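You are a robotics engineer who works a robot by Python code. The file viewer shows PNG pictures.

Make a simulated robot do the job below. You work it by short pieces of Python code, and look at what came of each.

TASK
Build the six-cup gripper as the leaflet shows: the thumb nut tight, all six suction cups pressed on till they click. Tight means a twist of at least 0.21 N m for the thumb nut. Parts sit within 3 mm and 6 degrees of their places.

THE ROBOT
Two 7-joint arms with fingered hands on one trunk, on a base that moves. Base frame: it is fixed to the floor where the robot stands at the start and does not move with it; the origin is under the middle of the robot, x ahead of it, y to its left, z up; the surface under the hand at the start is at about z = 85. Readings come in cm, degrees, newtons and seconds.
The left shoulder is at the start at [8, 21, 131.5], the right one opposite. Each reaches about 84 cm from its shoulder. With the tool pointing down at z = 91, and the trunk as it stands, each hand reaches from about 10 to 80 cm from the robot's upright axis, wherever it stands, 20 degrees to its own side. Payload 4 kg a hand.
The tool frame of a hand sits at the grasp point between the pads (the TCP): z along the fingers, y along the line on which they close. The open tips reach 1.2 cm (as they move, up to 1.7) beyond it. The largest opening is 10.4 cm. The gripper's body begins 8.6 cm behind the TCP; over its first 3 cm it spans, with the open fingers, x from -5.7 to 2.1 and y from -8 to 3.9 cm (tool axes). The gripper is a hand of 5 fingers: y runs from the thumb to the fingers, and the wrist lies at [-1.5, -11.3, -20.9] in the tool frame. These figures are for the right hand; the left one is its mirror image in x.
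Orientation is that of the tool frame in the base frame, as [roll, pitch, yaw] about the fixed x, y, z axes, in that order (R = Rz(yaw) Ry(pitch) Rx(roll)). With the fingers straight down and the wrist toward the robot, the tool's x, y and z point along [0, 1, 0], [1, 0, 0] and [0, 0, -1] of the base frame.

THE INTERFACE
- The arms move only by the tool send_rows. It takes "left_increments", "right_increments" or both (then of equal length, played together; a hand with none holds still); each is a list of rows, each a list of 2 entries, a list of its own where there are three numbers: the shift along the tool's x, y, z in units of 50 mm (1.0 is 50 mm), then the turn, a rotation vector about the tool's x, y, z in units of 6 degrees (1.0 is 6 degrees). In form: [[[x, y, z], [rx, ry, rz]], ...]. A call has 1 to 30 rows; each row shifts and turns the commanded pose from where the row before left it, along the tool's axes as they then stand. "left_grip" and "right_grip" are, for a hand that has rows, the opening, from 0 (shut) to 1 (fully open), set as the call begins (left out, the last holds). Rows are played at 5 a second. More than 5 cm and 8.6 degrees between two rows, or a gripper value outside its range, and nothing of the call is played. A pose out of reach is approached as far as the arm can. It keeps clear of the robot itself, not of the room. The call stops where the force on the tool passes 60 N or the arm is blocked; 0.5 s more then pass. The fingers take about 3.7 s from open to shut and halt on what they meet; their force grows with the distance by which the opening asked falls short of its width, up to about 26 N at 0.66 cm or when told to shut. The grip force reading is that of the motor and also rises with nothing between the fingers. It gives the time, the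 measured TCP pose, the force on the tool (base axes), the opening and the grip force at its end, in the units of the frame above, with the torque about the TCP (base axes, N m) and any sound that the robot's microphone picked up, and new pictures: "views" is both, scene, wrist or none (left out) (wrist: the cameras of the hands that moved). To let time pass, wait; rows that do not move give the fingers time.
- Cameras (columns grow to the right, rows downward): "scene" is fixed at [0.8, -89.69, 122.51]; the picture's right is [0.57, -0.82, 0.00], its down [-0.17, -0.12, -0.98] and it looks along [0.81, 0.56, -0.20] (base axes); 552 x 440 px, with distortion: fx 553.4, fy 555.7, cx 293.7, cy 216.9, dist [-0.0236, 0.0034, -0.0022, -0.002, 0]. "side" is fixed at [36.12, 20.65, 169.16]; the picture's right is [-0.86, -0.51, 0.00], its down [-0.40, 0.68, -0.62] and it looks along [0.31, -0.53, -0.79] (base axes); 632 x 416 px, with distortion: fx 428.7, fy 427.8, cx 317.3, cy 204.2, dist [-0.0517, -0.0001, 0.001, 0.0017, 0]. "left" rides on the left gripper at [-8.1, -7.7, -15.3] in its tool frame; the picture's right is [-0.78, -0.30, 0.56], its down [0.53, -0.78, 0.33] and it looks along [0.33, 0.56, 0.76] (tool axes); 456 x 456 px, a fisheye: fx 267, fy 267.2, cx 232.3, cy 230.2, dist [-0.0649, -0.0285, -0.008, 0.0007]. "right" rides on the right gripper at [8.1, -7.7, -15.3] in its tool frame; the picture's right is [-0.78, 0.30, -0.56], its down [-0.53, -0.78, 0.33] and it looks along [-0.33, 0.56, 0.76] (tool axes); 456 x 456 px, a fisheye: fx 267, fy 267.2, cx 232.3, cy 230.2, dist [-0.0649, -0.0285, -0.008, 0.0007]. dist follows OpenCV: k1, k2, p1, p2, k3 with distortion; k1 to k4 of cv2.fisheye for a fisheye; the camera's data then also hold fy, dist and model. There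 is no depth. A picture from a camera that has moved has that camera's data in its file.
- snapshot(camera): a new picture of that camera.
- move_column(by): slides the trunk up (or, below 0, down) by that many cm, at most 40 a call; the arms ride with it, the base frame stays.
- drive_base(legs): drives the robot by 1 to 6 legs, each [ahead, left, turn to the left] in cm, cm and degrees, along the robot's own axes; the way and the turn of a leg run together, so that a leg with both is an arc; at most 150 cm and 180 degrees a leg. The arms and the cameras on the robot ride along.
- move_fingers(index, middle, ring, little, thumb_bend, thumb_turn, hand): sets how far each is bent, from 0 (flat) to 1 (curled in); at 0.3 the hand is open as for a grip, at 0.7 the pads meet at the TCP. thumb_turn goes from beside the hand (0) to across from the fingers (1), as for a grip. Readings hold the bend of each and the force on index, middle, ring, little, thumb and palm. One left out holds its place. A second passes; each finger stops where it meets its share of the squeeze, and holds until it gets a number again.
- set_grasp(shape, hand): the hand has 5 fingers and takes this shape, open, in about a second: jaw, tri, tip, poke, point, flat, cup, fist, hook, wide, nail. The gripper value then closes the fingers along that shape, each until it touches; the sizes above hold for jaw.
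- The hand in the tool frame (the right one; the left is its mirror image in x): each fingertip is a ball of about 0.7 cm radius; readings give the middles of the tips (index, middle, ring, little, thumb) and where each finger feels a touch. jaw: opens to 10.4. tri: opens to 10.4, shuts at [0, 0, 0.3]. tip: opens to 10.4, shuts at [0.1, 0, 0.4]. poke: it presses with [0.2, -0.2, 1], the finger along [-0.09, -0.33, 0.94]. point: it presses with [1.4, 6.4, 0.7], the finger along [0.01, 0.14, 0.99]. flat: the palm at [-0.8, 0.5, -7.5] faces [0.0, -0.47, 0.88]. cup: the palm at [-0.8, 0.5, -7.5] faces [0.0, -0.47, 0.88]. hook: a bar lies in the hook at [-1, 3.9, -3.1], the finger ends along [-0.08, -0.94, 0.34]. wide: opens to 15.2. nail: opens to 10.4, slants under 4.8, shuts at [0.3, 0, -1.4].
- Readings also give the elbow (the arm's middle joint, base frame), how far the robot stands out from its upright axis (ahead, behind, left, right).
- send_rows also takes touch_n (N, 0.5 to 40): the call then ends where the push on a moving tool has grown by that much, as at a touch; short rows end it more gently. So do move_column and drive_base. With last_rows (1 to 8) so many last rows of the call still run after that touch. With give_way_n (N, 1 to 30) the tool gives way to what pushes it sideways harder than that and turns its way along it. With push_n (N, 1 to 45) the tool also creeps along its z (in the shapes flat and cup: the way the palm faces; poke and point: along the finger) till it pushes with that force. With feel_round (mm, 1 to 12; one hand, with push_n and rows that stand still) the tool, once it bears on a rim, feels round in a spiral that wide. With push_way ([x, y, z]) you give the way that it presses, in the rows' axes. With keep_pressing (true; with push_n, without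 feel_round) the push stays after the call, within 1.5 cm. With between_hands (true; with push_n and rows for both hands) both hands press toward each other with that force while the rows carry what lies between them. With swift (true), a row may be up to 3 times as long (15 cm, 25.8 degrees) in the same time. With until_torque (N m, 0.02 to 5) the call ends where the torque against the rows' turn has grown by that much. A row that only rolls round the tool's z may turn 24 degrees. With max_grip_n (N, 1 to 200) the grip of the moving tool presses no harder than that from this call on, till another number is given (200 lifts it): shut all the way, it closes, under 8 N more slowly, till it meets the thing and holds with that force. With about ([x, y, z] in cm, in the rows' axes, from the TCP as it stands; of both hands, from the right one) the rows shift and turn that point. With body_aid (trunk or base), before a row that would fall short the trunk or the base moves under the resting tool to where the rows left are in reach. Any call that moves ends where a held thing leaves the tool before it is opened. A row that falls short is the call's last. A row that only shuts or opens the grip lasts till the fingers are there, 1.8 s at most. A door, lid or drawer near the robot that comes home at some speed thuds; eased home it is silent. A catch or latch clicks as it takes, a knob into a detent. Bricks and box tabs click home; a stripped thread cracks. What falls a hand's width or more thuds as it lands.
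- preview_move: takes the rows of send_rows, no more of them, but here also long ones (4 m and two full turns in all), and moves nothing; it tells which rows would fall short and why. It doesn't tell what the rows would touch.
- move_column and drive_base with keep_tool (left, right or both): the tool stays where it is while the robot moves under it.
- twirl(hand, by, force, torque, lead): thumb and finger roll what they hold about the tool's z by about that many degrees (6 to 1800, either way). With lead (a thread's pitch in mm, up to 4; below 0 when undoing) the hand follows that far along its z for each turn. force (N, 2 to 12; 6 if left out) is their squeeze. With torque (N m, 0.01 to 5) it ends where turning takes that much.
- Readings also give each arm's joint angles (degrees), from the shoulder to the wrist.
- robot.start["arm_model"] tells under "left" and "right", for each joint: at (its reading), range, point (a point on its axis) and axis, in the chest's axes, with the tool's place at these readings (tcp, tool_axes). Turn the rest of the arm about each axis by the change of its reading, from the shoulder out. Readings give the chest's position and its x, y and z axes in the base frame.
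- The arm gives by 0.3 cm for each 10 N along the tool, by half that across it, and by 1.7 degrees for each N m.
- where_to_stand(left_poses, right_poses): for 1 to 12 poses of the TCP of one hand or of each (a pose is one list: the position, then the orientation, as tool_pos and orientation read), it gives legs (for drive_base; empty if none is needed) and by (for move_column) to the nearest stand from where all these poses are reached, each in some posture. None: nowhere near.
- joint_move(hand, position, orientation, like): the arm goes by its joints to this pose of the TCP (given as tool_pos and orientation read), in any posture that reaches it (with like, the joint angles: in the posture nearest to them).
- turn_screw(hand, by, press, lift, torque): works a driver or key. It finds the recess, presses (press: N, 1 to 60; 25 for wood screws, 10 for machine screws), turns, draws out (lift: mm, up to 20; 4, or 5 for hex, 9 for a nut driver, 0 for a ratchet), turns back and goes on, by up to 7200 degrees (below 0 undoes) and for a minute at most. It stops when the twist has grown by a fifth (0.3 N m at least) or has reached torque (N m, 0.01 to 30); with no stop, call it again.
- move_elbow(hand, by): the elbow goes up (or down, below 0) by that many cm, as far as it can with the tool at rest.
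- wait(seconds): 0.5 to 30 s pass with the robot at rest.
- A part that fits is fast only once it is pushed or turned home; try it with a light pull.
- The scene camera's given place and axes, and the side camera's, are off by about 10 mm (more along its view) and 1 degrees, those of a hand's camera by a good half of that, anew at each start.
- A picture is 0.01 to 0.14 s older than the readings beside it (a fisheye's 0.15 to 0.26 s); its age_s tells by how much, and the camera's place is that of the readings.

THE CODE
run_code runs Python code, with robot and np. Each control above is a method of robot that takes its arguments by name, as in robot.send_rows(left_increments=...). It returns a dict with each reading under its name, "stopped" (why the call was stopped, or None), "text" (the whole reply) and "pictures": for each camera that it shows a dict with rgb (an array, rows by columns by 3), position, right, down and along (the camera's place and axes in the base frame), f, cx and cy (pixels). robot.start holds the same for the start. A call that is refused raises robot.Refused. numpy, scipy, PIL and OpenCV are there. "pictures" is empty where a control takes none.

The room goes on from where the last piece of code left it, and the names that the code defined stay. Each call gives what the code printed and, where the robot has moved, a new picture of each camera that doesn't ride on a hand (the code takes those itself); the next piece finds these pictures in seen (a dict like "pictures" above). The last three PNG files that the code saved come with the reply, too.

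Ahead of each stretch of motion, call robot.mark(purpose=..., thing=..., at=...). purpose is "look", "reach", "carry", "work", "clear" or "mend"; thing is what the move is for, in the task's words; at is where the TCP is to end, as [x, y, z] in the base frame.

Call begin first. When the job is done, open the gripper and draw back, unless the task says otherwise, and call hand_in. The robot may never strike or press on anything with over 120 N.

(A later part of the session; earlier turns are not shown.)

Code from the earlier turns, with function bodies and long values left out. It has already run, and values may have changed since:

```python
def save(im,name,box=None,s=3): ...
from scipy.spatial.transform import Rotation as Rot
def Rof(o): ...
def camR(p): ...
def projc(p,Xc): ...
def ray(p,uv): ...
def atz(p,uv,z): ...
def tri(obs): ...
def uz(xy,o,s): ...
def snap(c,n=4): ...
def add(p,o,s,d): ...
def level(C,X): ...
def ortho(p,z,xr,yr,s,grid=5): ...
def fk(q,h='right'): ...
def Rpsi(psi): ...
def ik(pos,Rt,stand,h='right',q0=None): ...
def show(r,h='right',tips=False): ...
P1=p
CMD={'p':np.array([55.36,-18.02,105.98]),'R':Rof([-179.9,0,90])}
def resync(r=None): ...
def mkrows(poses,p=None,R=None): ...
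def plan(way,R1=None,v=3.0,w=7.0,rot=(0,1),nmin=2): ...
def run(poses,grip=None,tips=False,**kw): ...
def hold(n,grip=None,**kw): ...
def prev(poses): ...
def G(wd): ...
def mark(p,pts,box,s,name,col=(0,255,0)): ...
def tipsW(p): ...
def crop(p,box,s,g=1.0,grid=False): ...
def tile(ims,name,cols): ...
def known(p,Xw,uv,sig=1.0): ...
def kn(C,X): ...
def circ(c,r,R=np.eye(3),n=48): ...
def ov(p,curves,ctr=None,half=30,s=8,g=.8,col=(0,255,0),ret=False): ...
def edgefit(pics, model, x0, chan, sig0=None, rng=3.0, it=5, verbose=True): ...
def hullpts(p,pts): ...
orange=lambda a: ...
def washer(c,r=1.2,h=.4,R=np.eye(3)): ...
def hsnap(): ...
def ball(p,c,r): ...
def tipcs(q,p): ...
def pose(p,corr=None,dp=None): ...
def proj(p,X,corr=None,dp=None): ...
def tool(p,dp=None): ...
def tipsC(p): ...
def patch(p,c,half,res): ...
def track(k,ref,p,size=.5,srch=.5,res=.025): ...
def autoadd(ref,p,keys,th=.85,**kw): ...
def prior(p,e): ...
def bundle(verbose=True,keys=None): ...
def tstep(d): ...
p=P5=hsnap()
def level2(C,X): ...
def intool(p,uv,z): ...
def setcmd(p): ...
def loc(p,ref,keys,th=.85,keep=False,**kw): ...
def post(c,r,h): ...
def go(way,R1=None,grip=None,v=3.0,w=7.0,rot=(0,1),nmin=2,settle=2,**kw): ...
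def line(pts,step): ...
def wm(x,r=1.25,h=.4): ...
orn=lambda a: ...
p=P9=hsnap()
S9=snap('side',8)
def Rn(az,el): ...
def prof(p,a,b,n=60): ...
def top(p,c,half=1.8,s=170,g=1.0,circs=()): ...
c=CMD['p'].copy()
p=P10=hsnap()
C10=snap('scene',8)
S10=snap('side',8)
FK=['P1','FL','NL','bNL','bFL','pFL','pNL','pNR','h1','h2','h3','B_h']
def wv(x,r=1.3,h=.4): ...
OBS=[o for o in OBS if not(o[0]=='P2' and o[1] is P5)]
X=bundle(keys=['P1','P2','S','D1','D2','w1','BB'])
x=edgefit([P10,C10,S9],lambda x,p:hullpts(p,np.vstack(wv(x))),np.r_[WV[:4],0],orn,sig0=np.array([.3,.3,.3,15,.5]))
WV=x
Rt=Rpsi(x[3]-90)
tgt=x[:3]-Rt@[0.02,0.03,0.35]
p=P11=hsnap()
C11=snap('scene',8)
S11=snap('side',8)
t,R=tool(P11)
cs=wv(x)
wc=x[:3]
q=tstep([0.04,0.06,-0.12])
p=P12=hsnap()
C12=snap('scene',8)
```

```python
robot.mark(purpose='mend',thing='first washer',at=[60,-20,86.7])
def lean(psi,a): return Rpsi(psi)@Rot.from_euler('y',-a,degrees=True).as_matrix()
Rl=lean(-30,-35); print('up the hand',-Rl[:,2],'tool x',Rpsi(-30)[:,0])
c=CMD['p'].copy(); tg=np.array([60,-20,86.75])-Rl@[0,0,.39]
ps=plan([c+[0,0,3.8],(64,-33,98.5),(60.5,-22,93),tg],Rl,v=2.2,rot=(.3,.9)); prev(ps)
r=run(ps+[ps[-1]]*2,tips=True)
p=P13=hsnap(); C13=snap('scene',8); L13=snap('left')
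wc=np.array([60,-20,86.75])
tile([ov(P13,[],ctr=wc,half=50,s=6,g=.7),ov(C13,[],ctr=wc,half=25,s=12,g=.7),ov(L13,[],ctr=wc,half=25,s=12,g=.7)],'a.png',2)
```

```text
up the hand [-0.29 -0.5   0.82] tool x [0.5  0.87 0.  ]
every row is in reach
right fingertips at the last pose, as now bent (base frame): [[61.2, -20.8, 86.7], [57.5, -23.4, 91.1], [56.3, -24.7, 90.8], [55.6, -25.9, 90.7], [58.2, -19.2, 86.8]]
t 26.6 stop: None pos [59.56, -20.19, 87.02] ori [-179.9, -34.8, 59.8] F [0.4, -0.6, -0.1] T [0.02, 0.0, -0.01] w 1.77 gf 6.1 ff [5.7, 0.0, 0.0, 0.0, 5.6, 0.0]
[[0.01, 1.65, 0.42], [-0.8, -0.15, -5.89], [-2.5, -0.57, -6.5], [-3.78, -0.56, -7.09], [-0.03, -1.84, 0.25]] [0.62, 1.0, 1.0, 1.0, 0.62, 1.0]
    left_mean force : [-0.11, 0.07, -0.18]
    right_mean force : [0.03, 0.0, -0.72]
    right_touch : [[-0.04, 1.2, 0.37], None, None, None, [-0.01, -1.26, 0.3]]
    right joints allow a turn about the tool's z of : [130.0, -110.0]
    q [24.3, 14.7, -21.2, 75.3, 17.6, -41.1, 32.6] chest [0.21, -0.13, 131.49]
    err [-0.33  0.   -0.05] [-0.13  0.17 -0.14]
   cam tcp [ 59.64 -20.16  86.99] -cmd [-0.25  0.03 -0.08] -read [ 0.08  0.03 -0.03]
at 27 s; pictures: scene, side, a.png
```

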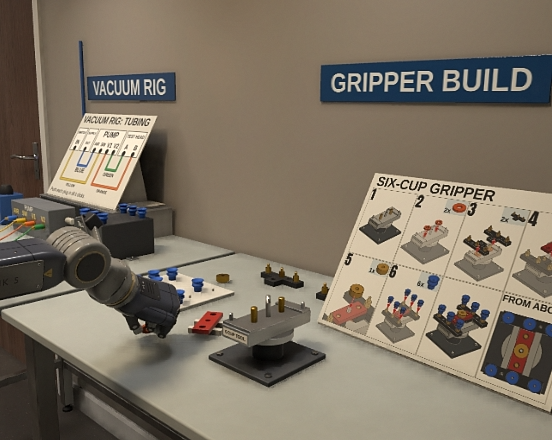

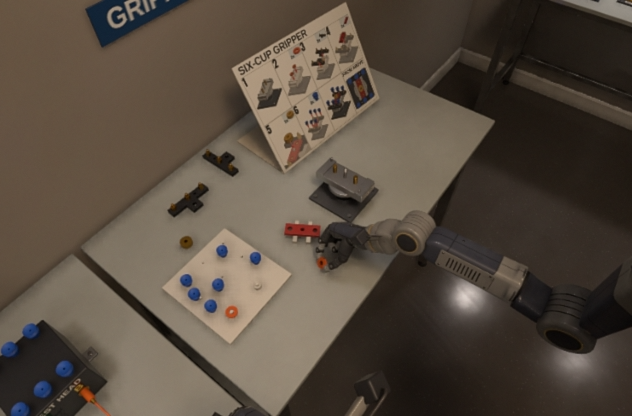

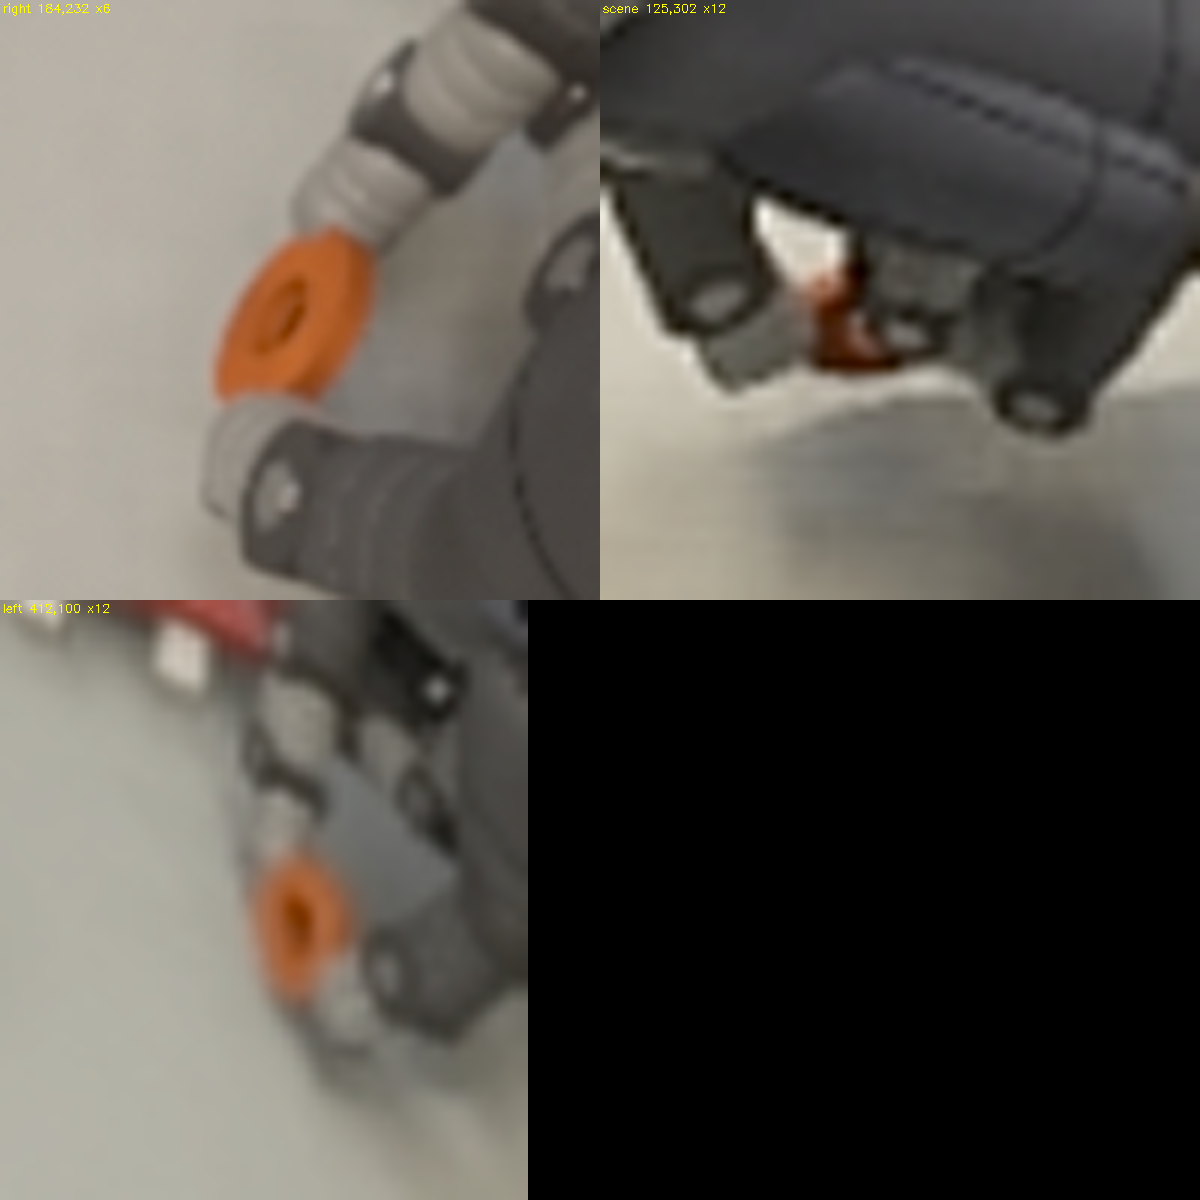

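```python
CMD['p']=CMD['p']+[-.25,0,-.07]
ps=line([CMD['p']+[0,0,-.45]],.15); r=run(ps,touch_n=2)
c=CMD['p'].copy()
ps=[(c,CMD['R'])]*2+plan([(59.4,-20.6,86.8)],-30,v=1.0)
r=run(ps+[ps[-1]]*2,grip=G(3.8),tips=True)
p=P14=hsnap(); C14=snap('scene',8); L14=snap('left')
wc=np.array([59.4,-20.6,85.3])
tile([ov(P14,[],ctr=wc,half=50,s=6,g=.7),ov(C14,[],ctr=wc,half=25,s=12,g=.7),ov(L14,[],ctr=wc,half=25,s=12,g=.7),crop(P14,(0,0,456,456),1.3)],'a.png',2)
```

```text
t 28.2 stop: None pos [59.65, -20.27, 86.57] ori [-179.9, -34.8, 59.8] F [0.0, -0.9, 0.6] T [0.01, -0.03, -0.01] w 1.77 gf 6.6 ff [5.6, 0.1, 0.1, 0.0, 5.6, 0.1]
    right_touch : [[-0.03, 1.2, 0.41], None, None, None, [-0.1, -1.27, 0.25]]
    right joints allow a turn about the tool's z of : [130.0, -100.0]
    q [24.2, 14.7, -21.2, 74.3, 17.9, -40.3, 32.3] chest [0.21, -0.12, 131.49]
    err [ 0.01 -0.08  0.02] [-0.13  0.17 -0.14]
t 31.5 stop: None pos [59.49, -20.68, 86.91] ori [179.9, 0.0, 60.1] F [0.0, -0.8, 0.1] T [0.03, -0.01, -0.01] w 3.89 gf 0.0 ff [0.1, 0.0, 0.0, 0.0, 0.0, 0.1]
[[0.02, 2.61, 0.43], [-0.86, -0.41, -4.64], [-2.48, -0.71, -5.62], [-3.59, -0.85, -6.15], [0.07, -2.65, 0.32]] [0.55, 0.93, 0.95, 0.97, 0.56, 1.0]
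    left_mean force : [-0.46, 0.08, 0.01]
    right_mean force : [-0.28, -0.1, -0.12]
    right joints allow a turn about the tool's z of : [80.0, -120.0]
    q [10.6, 27.3, -27.0, 69.1, -15.3, -67.5, 49.1] chest [0.23, -0.12, 131.49]
    err [ 0.09 -0.08  0.11] [-0.05 -0.09  0.1 ]
   cam tcp [ 59.57 -20.76  86.86] -cmd [ 0.17 -0.16  0.06] -read [ 0.08 -0.08 -0.05]
at 31 s; pictures: scene, side, a.png
```

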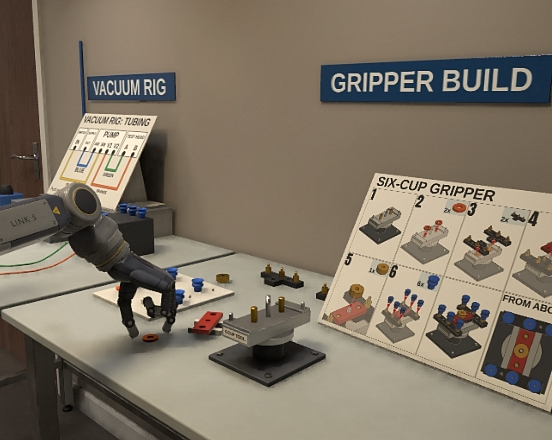

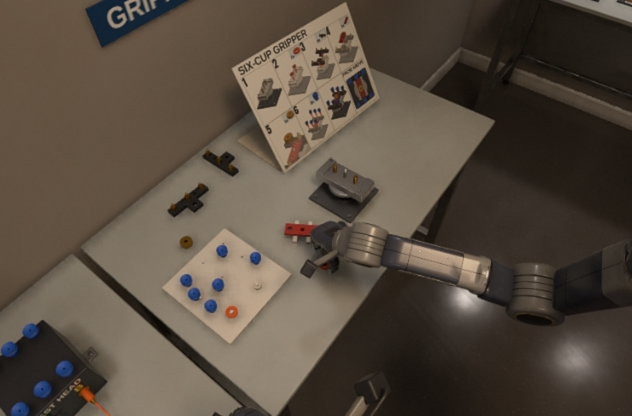

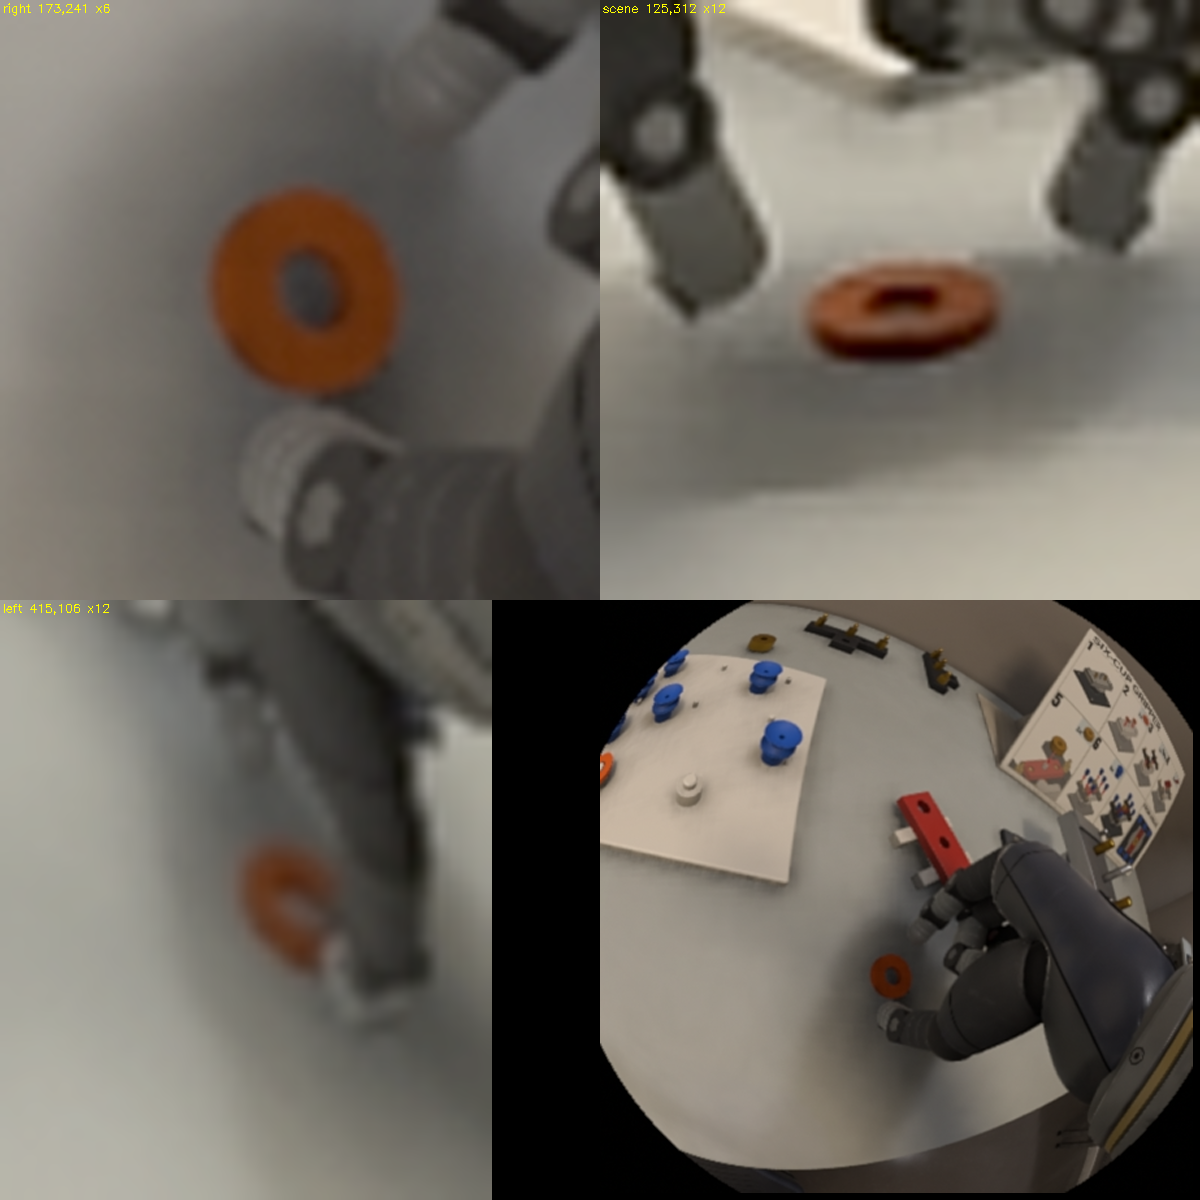

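```python
loc(P14,P1,['BB','BC','c4','c5','c6','h1','h2','nut','A_h'],th=.8,size=.7)
x=edgefit([P14,C14],lambda x,p:hullpts(p,np.vstack(washer(x[:3],x[3],x[4]))),np.r_[59.45,-20.6,85.3,1.3,.4],orn,sig0=np.array([1,1,1,.05,.05]))
t,R=tool(P14); print('in tool',R.T@(x[:3]-t)); WF=x[:3]
setcmd(P14)
tg=WF-CMD['R']@[.05,0.02,0]
ps=line([(tg[0],tg[1],86.5),(tg[0],tg[1],85.95)],.12)
r=run(ps+[ps[-1]],touch_n=2.5,tips=True)
p=P15=hsnap(); C15=snap('scene',8)
loc(P15,P1,['BB','BC','c4','c5','c6','h1','h2','nut','A_h'],th=.8,size=.7)
t,R=tool(P15); print('in tool',R.T@(WF-t))
cs=washer(WF,1.3,.4)
tile([ov(P15,cs+tipcs(P15,P15),ctr=WF,half=50,s=6,g=.7),ov(C15,cs+tipcs(C15,P15),ctr=WF,half=25,s=12,g=.7)],'a.png',2)
```

```text
loc {'BB': 0.4, 'BC': 0.3, 'c4': 0.2, 'c6': 0.3, 'h1': 0.3, 'h2': 0.1, 'nut': 0.2, 'A_h': 0.4} tcp [ 59.48 -20.67  86.76] -cmd [ 0.08 -0.07 -0.04] -read [-0.01  0.01 -0.15] rot [0.08 0.05 0.01]
fit [ 59.48 -20.54  85.24   1.25   0.33] med res px 0.12
in tool [ 0.12 -0.08  1.51]
t 33.9 stop: stopped in row 9 (right hand): the force on the tool changed by as much as was asked; the commanded pose now lies on the row's line, as far along as the tool got pos [59.53, -20.63, 86.24] ori [179.9, -0.1, 60.1] F [-0.1, 0.8, 0.3] T [0.01, 0.01, 0.03] w 3.91 gf 0.0 ff [0.0, 0.0, 0.1, 0.0, 0.1, 0.0]
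[[0.02, 2.61, 0.43], [-0.86, -0.41, -4.64], [-2.48, -0.71, -5.62], [-3.59, -0.85, -6.15], [0.07, -2.65, 0.32]] [0.55, 0.93, 0.95, 0.97, 0.55, 1.0]
    right joints allow a turn about the tool's z of : [80.0, -120.0]
    stopped in row 9 (right hand) : the force on the tool changed by as much as was asked; the commanded pose now lies on the row's line, as far along as the tool got
    q [10.5, 27.1, -26.9, 68.0, -15.5, -66.4, 49.6] chest [0.24, -0.11, 131.49]
    err [ 0.1  -0.06  0.29] [ 0.04 -0.14  0.1 ]
   cam tcp [ 59.62 -20.63  86.06] -cmd [ 0.09 -0.   -0.18] -read [ 0.09 -0.   -0.18]
   loc {'BB': 0.5, 'BC': 0.3, 'c4': 0.4, 'c5': 0.1, 'c6': 0.2, 'h1': 0.3, 'h2': 0.4, 'nut': 0.1, 'A_h': 0.2} tcp [ 59.46 -20.59  86.12] -cmd [-0.07  0.04 -0.12] -read [-0.07  0.04 -0.12] rot [ 0.02  0.09 -0.14]
in tool [ 0.06 -0.01  0.88]
at 34 s; pictures: scene, side, a.png
```

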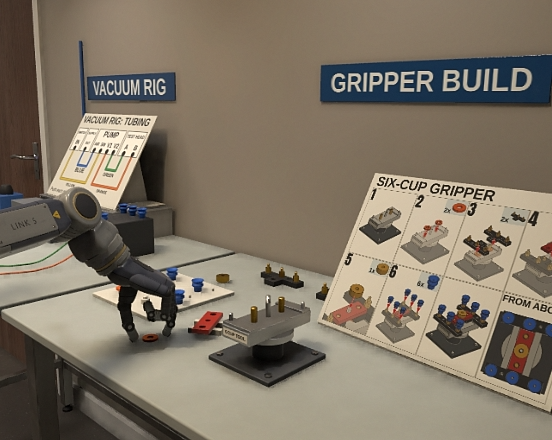

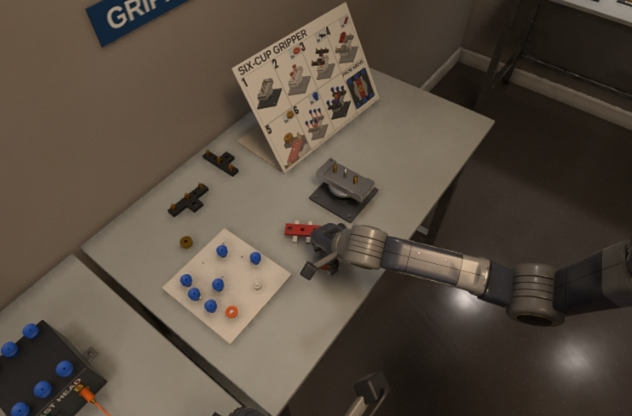

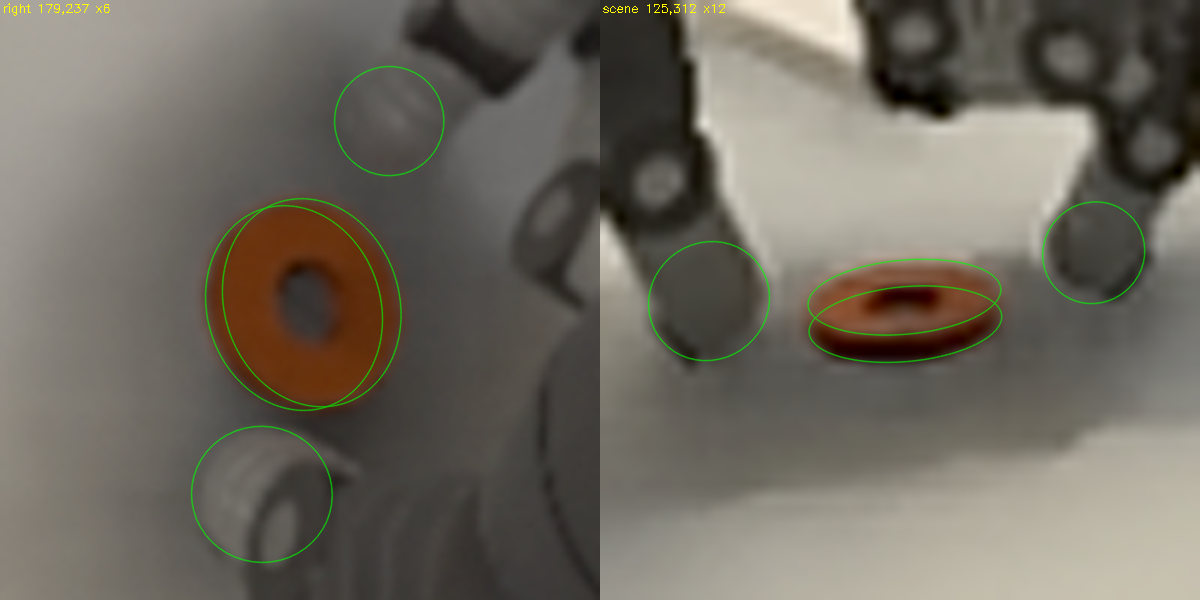

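```python
r=hold(7,grip=0,max_grip_n=6,push_n=3,tips=True)
p=P16=hsnap(); C16=snap('scene',8)
loc(P16,P1,['BB','BC','c4','c5','c6','h1','h2','nut','A_h'],th=.8,size=.7)
t,R=tool(P16); print('in tool',R.T@(WF-t))
tile([ov(P16,cs+tipcs(P16,P16),ctr=WF,half=50,s=6,g=.7),ov(C16,[],ctr=WF,half=25,s=12,g=.7)],'a.png',2)
```

```text
t 37.0 stop: None pos [59.51, -20.53, 86.28] ori [179.8, -0.1, 60.1] F [0.4, -0.8, 2.7] T [-0.01, -0.03, -0.02] w 1.18 gf 6.5 ff [4.7, 0.0, 0.1, 0.1, 3.7, 0.0]
[[0.12, 1.2, 0.4], [-0.73, -0.3, -5.88], [-2.47, -0.52, -6.41], [-3.65, -0.6, -6.96], [-0.04, -1.03, 0.17]] [0.66, 1.0, 1.0, 1.0, 0.66, 1.0]
    left_mean force : [-0.13, 0.08, -0.1]
    right_mean force : [0.24, -0.61, 3.36]
    right_touch : [[-0.21, 1.18, 1.0], None, None, None, [-0.17, -1.08, 1.06]]
    right joints allow a turn about the tool's z of : [80.0, -120.0]
    q [10.4, 27.1, -26.9, 68.1, -15.6, -66.4, 49.7] chest [0.21, -0.11, 131.49]
    err [-0.02  0.1   0.04] [-0.05 -0.09 -0.  ]
   cam tcp [ 59.54 -20.61  86.33] -cmd [ 0.03 -0.08  0.05] -read [ 0.03 -0.08  0.05]
   loc {'BB': 0.2, 'BC': 0.5, 'c4': 0.3, 'c5': 0.3, 'h1': 0.4, 'h2': 0.1, 'nut': 0.2, 'A_h': 0.2} tcp [ 59.5  -20.55  86.28] -cmd [-0.01 -0.02 -0.  ] -read [-0.01 -0.02 -0.  ] rot [ 0.01  0.03 -0.02]
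in tool [ 0.   -0.03  1.04]
at 37 s; pictures: scene, side, a.png
```

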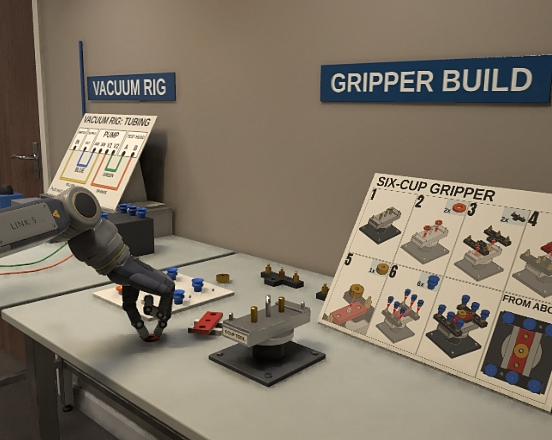

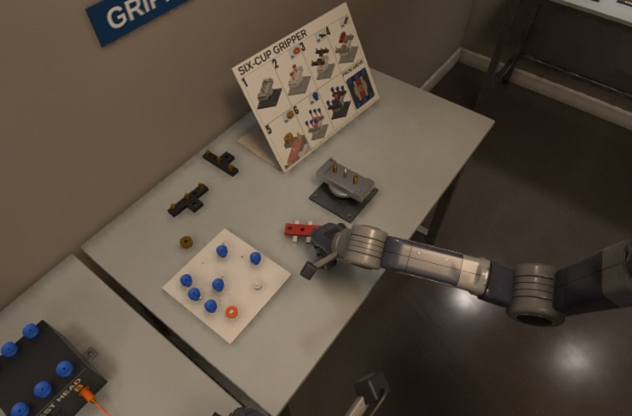

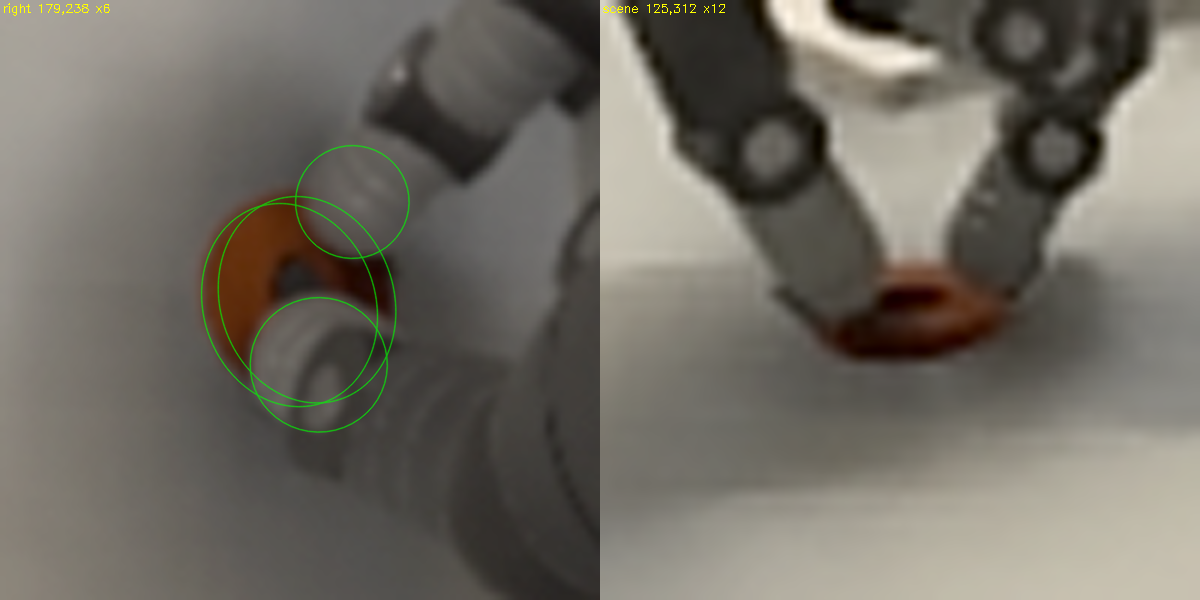

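```python
robot.mark(purpose='carry',thing='first washer',at=[68.4,-40.9,94.8])
r=go([CMD['p']+[0,0,1.0]],v=.5,tips=True)
p=P17=hsnap(); C17=snap('scene',8)
tile([ov(P17,[],ctr=WF+[0,0,.7],half=50,s=6,g=.7),ov(C17,[],ctr=WF+[0,0,.7],half=25,s=12,g=.7)],'a.png',2)
```

```text
t 37.9 stop: None pos [59.44, -20.49, 87.31] ori [179.9, -0.1, 60.1] F [-0.1, -0.3, -0.3] T [0.02, 0.02, -0.01] w 1.16 gf 5.9 ff [3.1, 0.0, 0.0, 0.0, 3.1, 0.0]
[[0.12, 1.2, 0.4], [-0.73, -0.3, -5.88], [-2.47, -0.52, -6.41], [-3.65, -0.6, -6.96], [-0.04, -1.03, 0.17]] [0.67, 1.0, 1.0, 1.0, 0.66, 1.0]
    left_mean force : [0.25, 0.07, -0.05]
    right_mean force : [0.35, -0.44, 0.43]
    right_touch : [[-0.43, 1.21, 1.14], None, None, None, [-0.4, -1.24, 1.04]]
    right joints allow a turn about the tool's z of : [80.0, -120.0]
    q [10.4, 27.3, -26.7, 69.6, -15.3, -68.0, 49.0] chest [0.23, -0.11, 131.49]
    err [-0.07  0.04  0.03] [0.05 0.09 0.  ]
   cam tcp [ 59.48 -20.43  87.14] -cmd [-0.03  0.1  -0.14] -read [ 0.04  0.06 -0.17]
at 38 s; pictures: scene, side, a.png
```

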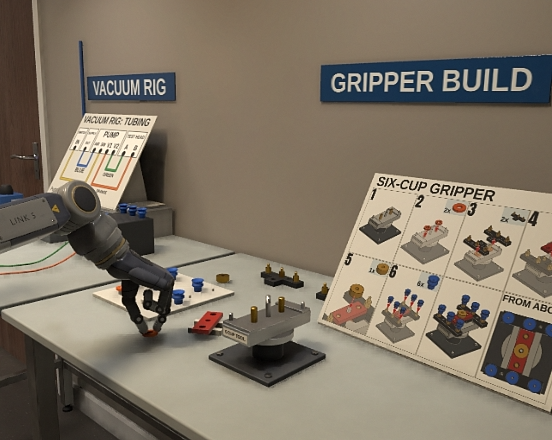

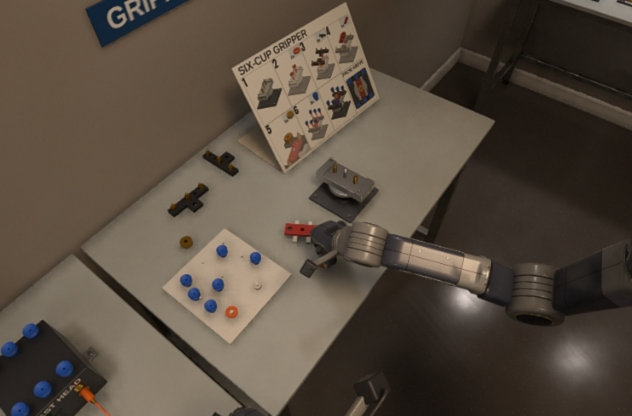

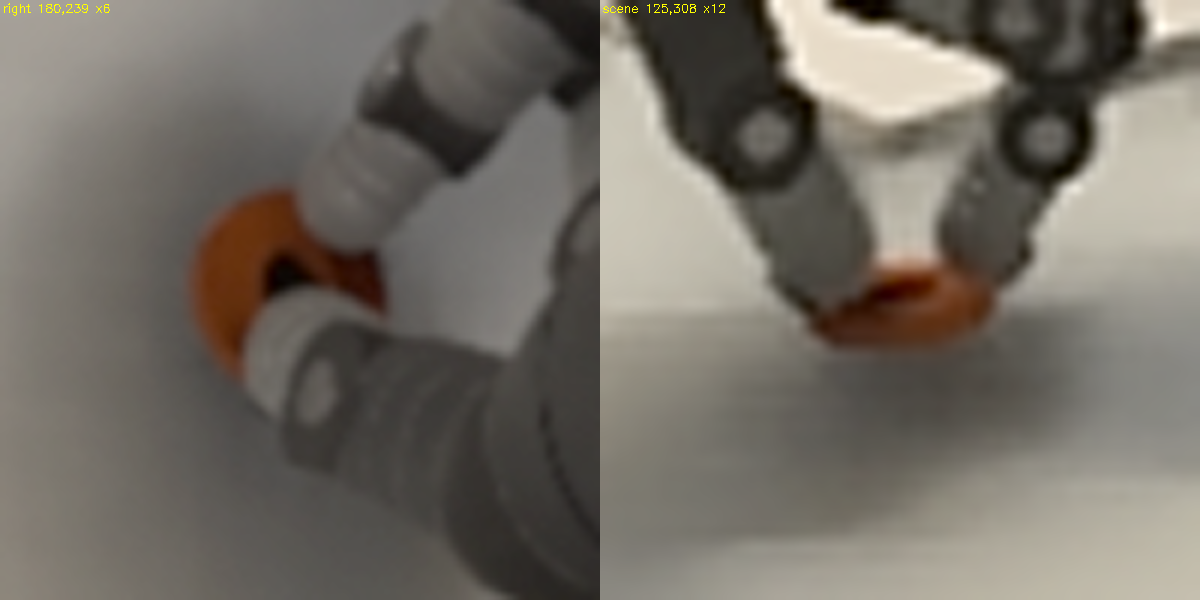

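```python
r=robot.wait(seconds=1.5); show(r,tips=True)
p=P18=hsnap(); C18=snap('scene',8)
loc(P18,P1,['BB','BC','c4','c5','c6','h1','h2','nut','A_h'],th=.8,size=.7)
P17['dp']=P18['dp']+np.r_[P18['tcpc']-P17['tcpc'],0,0,0]
t,R=tool(P18)
def wm(x,r=1.28,h=.38): return washer(x[:3],r,h,Rot.from_rotvec(np.radians([x[3],x[4],0])).as_matrix())
x=edgefit([P18,C18],lambda x,p:hullpts(p,np.vstack(wm(x))),np.r_[t+R@[0,0,1.25],0,0],orn); print(R.T@(x[:3]-t),R.T@[x[3],x[4],0])
cs=wm(x)
tile([ov(P17,cs,half=30,s=10,g=.7),ov(C17,cs,half=15,s=20,g=.7),ov(P18,cs+wm(x,.58),half=30,s=10,g=.7),ov(C18,cs,half=15,s=20,g=.7)],'a.png',2)
```

```text
t 39.4 stop: None pos [59.43, -20.5, 87.28] ori [179.9, -0.1, 60.1] F [-0.8, 0.0, -0.1] T [-0.03, 0.01, 0.02] w 1.16 gf 5.6 ff [3.1, 0.0, 0.0, 0.0, 3.1, 0.1]
[[0.12, 1.2, 0.4], [-0.73, -0.3, -5.88], [-2.47, -0.52, -6.41], [-3.65, -0.6, -6.96], [-0.04, -1.03, 0.17]] [0.67, 1.0, 1.0, 1.0, 0.66, 1.0]
    left_mean force : [0.03, 0.19, 0.0]
    right_mean force : [-0.04, 0.17, -0.02]
    right_touch : [[-0.39, 1.27, 1.08], None, None, None, [-0.4, -1.16, 1.23]]
    q [10.4, 27.3, -26.7, 69.5, -15.3, -68.0, 49.0] chest [0.24, -0.11, 131.49]
   cam tcp [ 59.48 -20.44  87.11] -cmd [-0.03  0.09 -0.17] -read [ 0.05  0.06 -0.17]
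   loc {'BB': 0.3, 'BC': 0.4, 'c4': 0.1, 'c5': 0.1, 'c6': 0.2, 'h1': 0.1, 'h2': 0.2, 'nut': 0.2, 'A_h': 0.1} tcp [ 59.42 -20.55  87.15] -cmd [-0.09 -0.02 -0.13] -read [-0.01 -0.05 -0.13] rot [-0.04  0.08 -0.03]
fit [ 59.41 -20.4   86.12   2.4    4.05] med res px 0.09
[ 0.12 -0.08  1.02] [4.71 0.06 0.01]
at 39 s; pictures: scene, side, a.png
```

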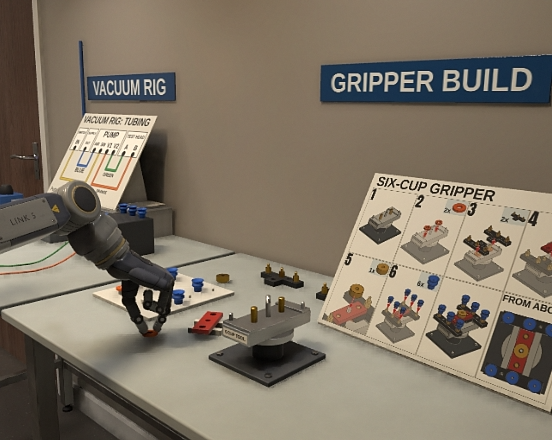

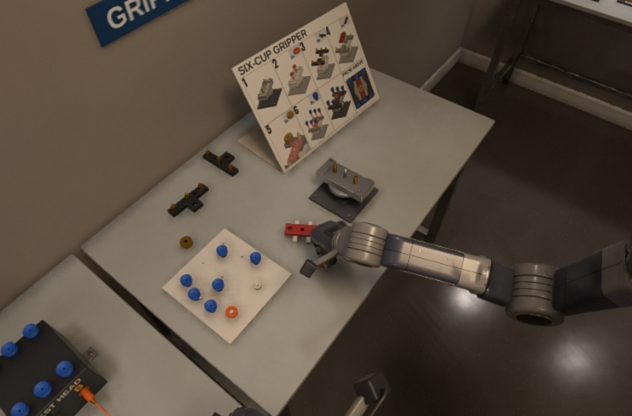

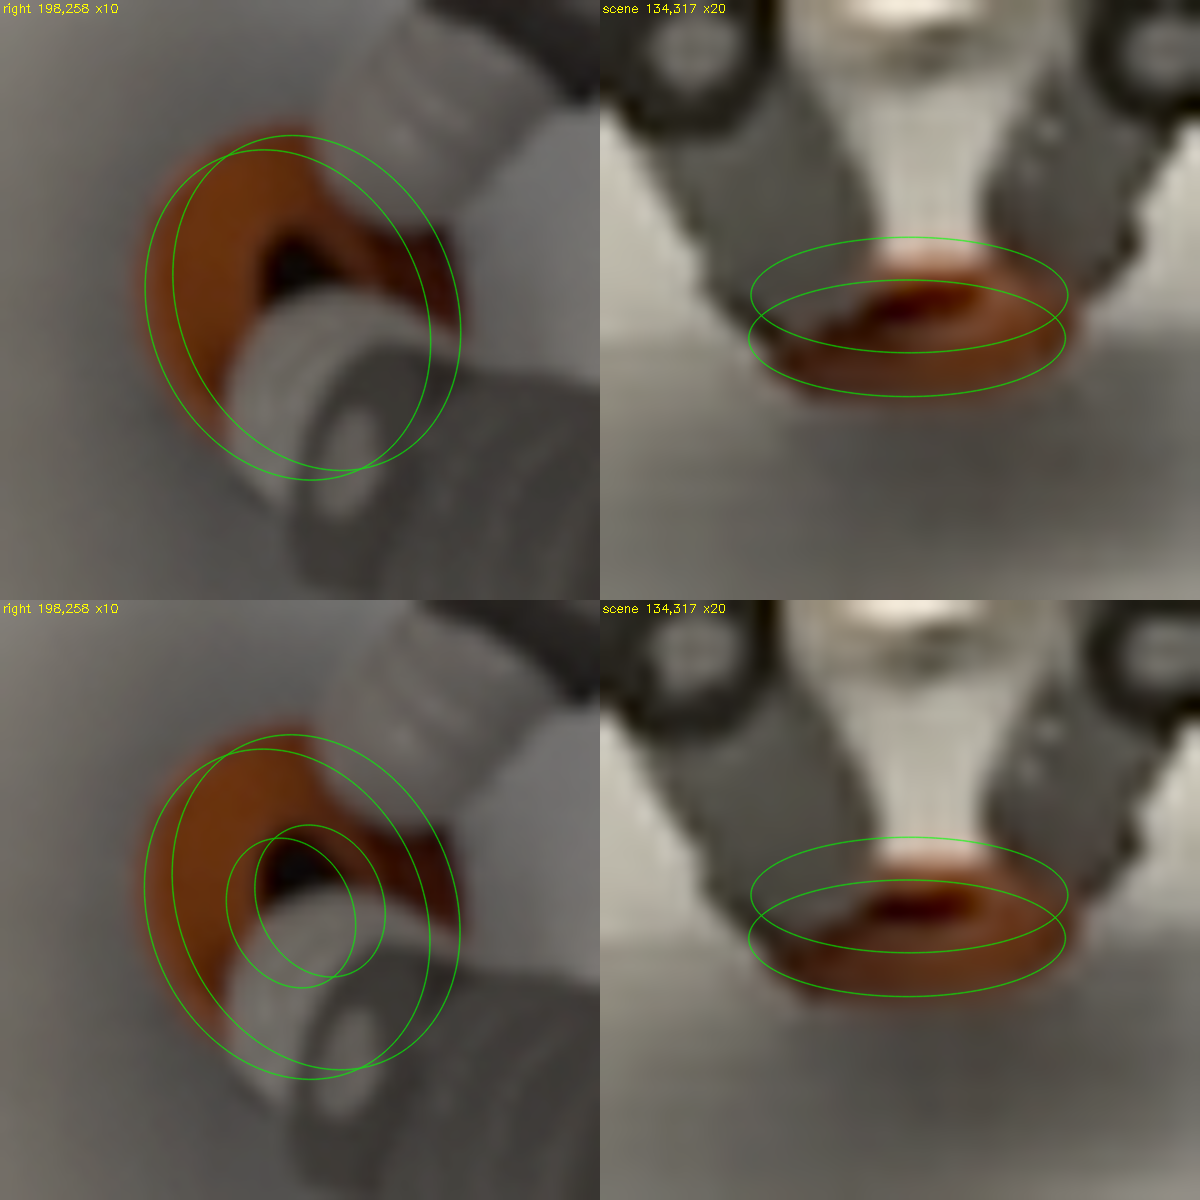

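```python
setcmd(P18)
c=CMD['p'].copy(); R=Rpsi(-50); tg=np.r_[X['P2'][:2],96.25]-R@[.08,.03,0]
r=go([c+[.5,-1,4],(64,-29,96.5),(67.9,-38,98),tg+[0,0,.8],tg],-50,v=2.2,rot=(.1,.85),settle=3,tips=True)
p=P19=hsnap(); C19=snap('scene',8); S19=snap('side',8)
loc(P19,P5,FK,keep=True)
t,R=tool(P19); wc=t+R@[.08,.03,1.15]; print(wc,X['P2'])
cs=washer(wc,1.3,.4)+washer(wc,.58,.4); ps_=post(X['P2']-[0,0,.1],.5,2.2)
tile([ov(P19,cs+ps_,ctr=wc,half=30,s=10,g=.6),ov(C19,cs[:2]+ps_,ctr=wc,half=15,s=20,g=.6),ov(P19,[],ctr=wc,half=30,s=10,g=.6),ov(C19,[],ctr=wc,half=15,s=20,g=.6)],'a.png',2)
```

```text
t 44.1 stop: None pos [68.34, -41.09, 96.1] ori [179.6, 0.1, 40.1] F [-0.2, -0.3, -0.5] T [0.01, -0.03, -0.03] w 1.16 gf 6.1 ff [3.2, 0.0, 0.0, 0.0, 3.1, 0.0]
[[0.11, 1.13, 0.41], [-0.73, -0.3, -5.88], [-2.47, -0.52, -6.41], [-3.65, -0.6, -6.96], [-0.04, -1.03, 0.17]] [0.67, 1.0, 1.0, 1.0, 0.66, 1.0]
    left_mean force : [0.03, 0.12, 0.03]
    right_mean force : [-0.25, -0.26, -0.09]
    right_touch : [[-0.45, 1.2, 1.07], None, None, None, [-0.43, -1.13, 1.09]]
    right joints allow a turn about the tool's z of : [30.0, -80.0]
    q [18.9, 55.2, -15.9, 40.6, -12.9, -67.0, 45.7] chest [0.27, -0.18, 131.53]
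    err [-0.02 -0.11 -0.15] [-0.37 -0.18  0.1 ]
   cam tcp [ 68.45 -41.15  96.21] -cmd [ 0.1  -0.17 -0.04] -read [ 0.11 -0.06  0.11]
   loc {'P1': 0.3, 'FL': 0.1, 'NL': 0.2, 'bNL': 0.1, 'bFL': 0.1, 'pFL': 0.4, 'pNL': 1.1, 'pNR': 0.1, 'h1': 0.1, 'h2': 0.0, 'h3': 0.2, 'B_h': 0.1} tcp [ 68.5  -41.02  96.07] -cmd [ 0.14 -0.05 -0.18] -read [ 0.16  0.07 -0.03] rot [ 0.12  0.02 -0.03]
[ 68.58 -41.    94.92] [ 68.44 -40.95  94.34]
at 44 s; pictures: scene, side, a.png
```

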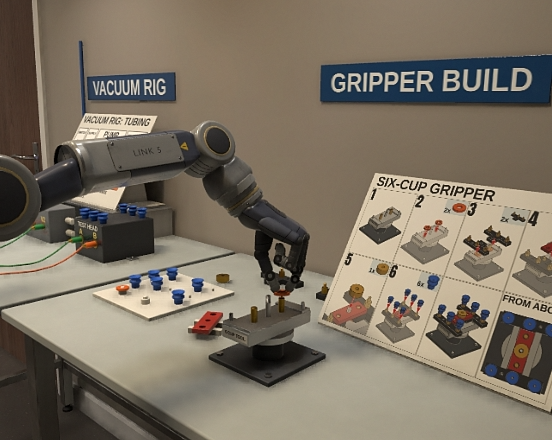

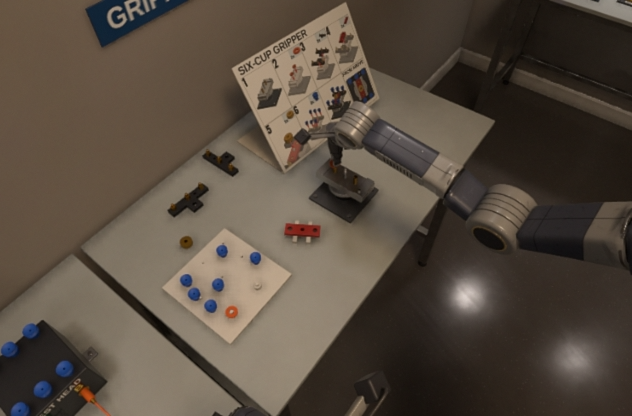

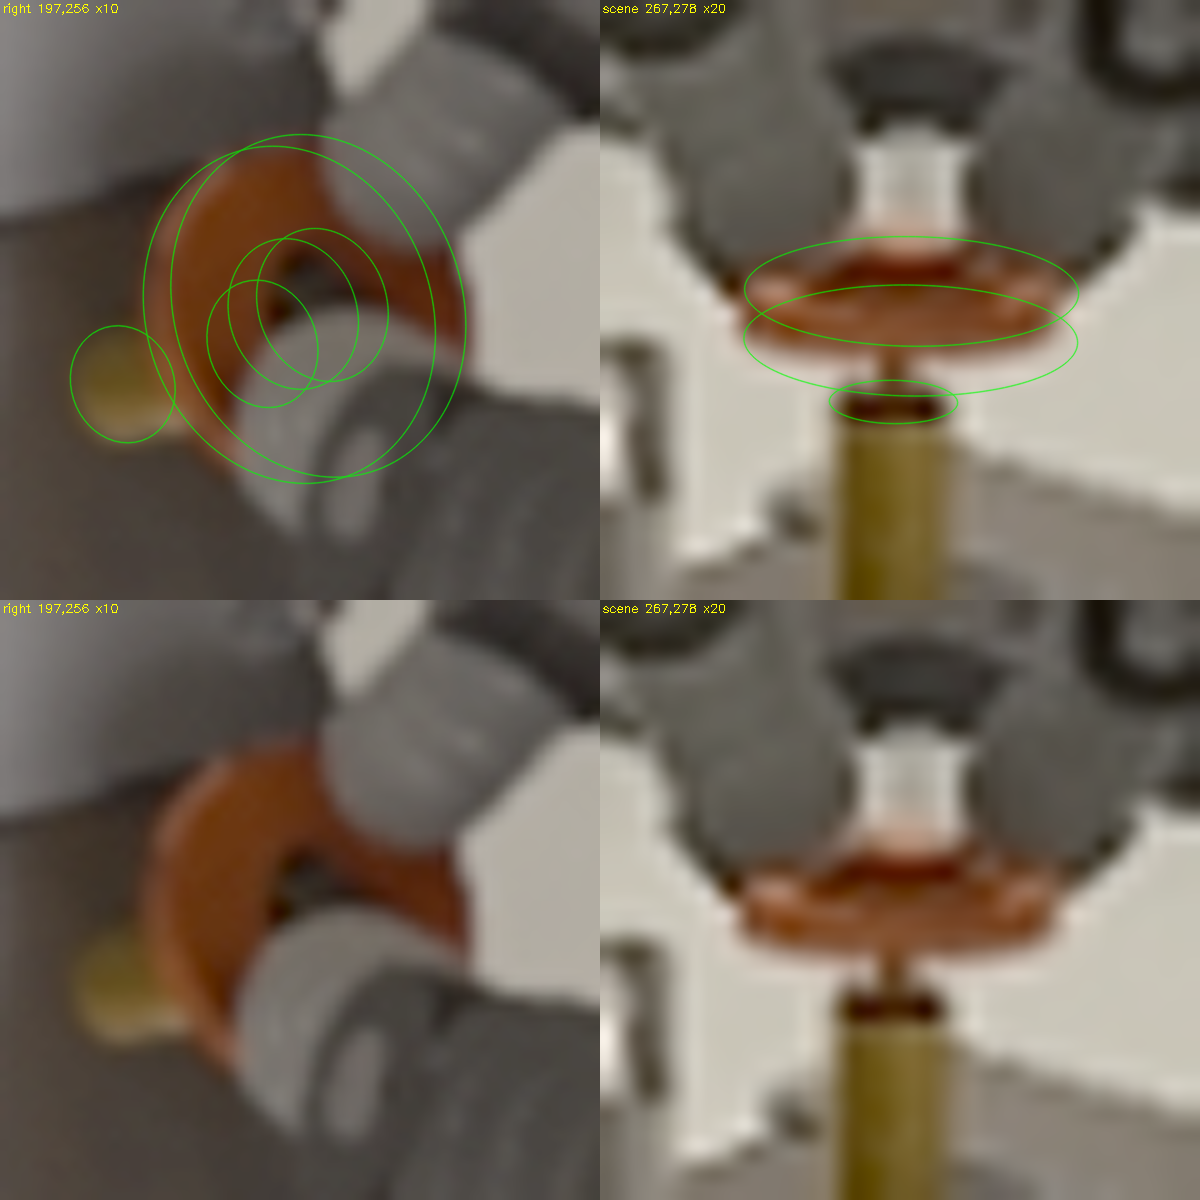

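```python
r=go([CMD['p']+[-.10,-.04,-.4]],v=.3,settle=3)
p=P20=hsnap(); C20=snap('scene',8)
loc(P20,P19,FK)
t,R=tool(P20); WT=np.array([.11,-.08,1.02]); wc=t+R@WT; print(wc,X['P2'])
cs=washer(wc,1.3,.4)+washer(wc,.58,.4)
tile([ov(P20,cs+ps_,ctr=wc,half=30,s=10,g=.6),ov(C20,cs[:2]+ps_,ctr=wc,half=15,s=20,g=.6),ov(P20,[],ctr=wc,half=30,s=10,g=.6),ov(C20,[],ctr=wc,half=15,s=20,g=.6)],'a.png',2)
```

```text
t 45.2 stop: None pos [68.33, -40.99, 95.88] ori [179.6, 0.1, 40.1] F [-0.2, 0.0, -0.5] T [-0.02, 0.0, -0.01] w 1.16 gf 5.4 ff [3.1, 0.1, 0.0, 0.0, 3.1, 0.0]
    left_mean force : [0.14, 0.16, -0.19]
    right_mean force : [0.03, 0.12, -0.1]
    right_touch : [[-0.35, 1.23, 1.11], None, None, None, [-0.4, -1.21, 1.06]]
    right joints allow a turn about the tool's z of : [30.0, -80.0]
    q [18.9, 54.9, -16.0, 40.5, -13.0, -66.7, 45.9] chest [0.27, -0.19, 131.53]
    err [0.07 0.03 0.03] [-0.37 -0.18  0.1 ]
   cam tcp [ 68.48 -41.1   95.78] -cmd [ 0.23 -0.08 -0.07] -read [ 0.15 -0.11 -0.1 ]
   loc {'P1': 0.4, 'FL': 0.1, 'NL': 0.1, 'bNL': 0.1, 'bFL': 0.1, 'pFL': 0.3, 'pNL': 0.2, 'pNR': 0.1, 'h1': 0.1, 'h2': 0.1, 'h3': 0.1, 'B_h': 0.2} tcp [ 68.38 -40.99  95.72] -cmd [ 0.13  0.03 -0.13] -read [ 0.05 -0.   -0.16] rot [ 0.01  0.07 -0.05]
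[ 68.42 -40.87  94.7 ] [ 68.44 -40.95  94.34]
at 45 s; pictures: scene, side, a.png
```

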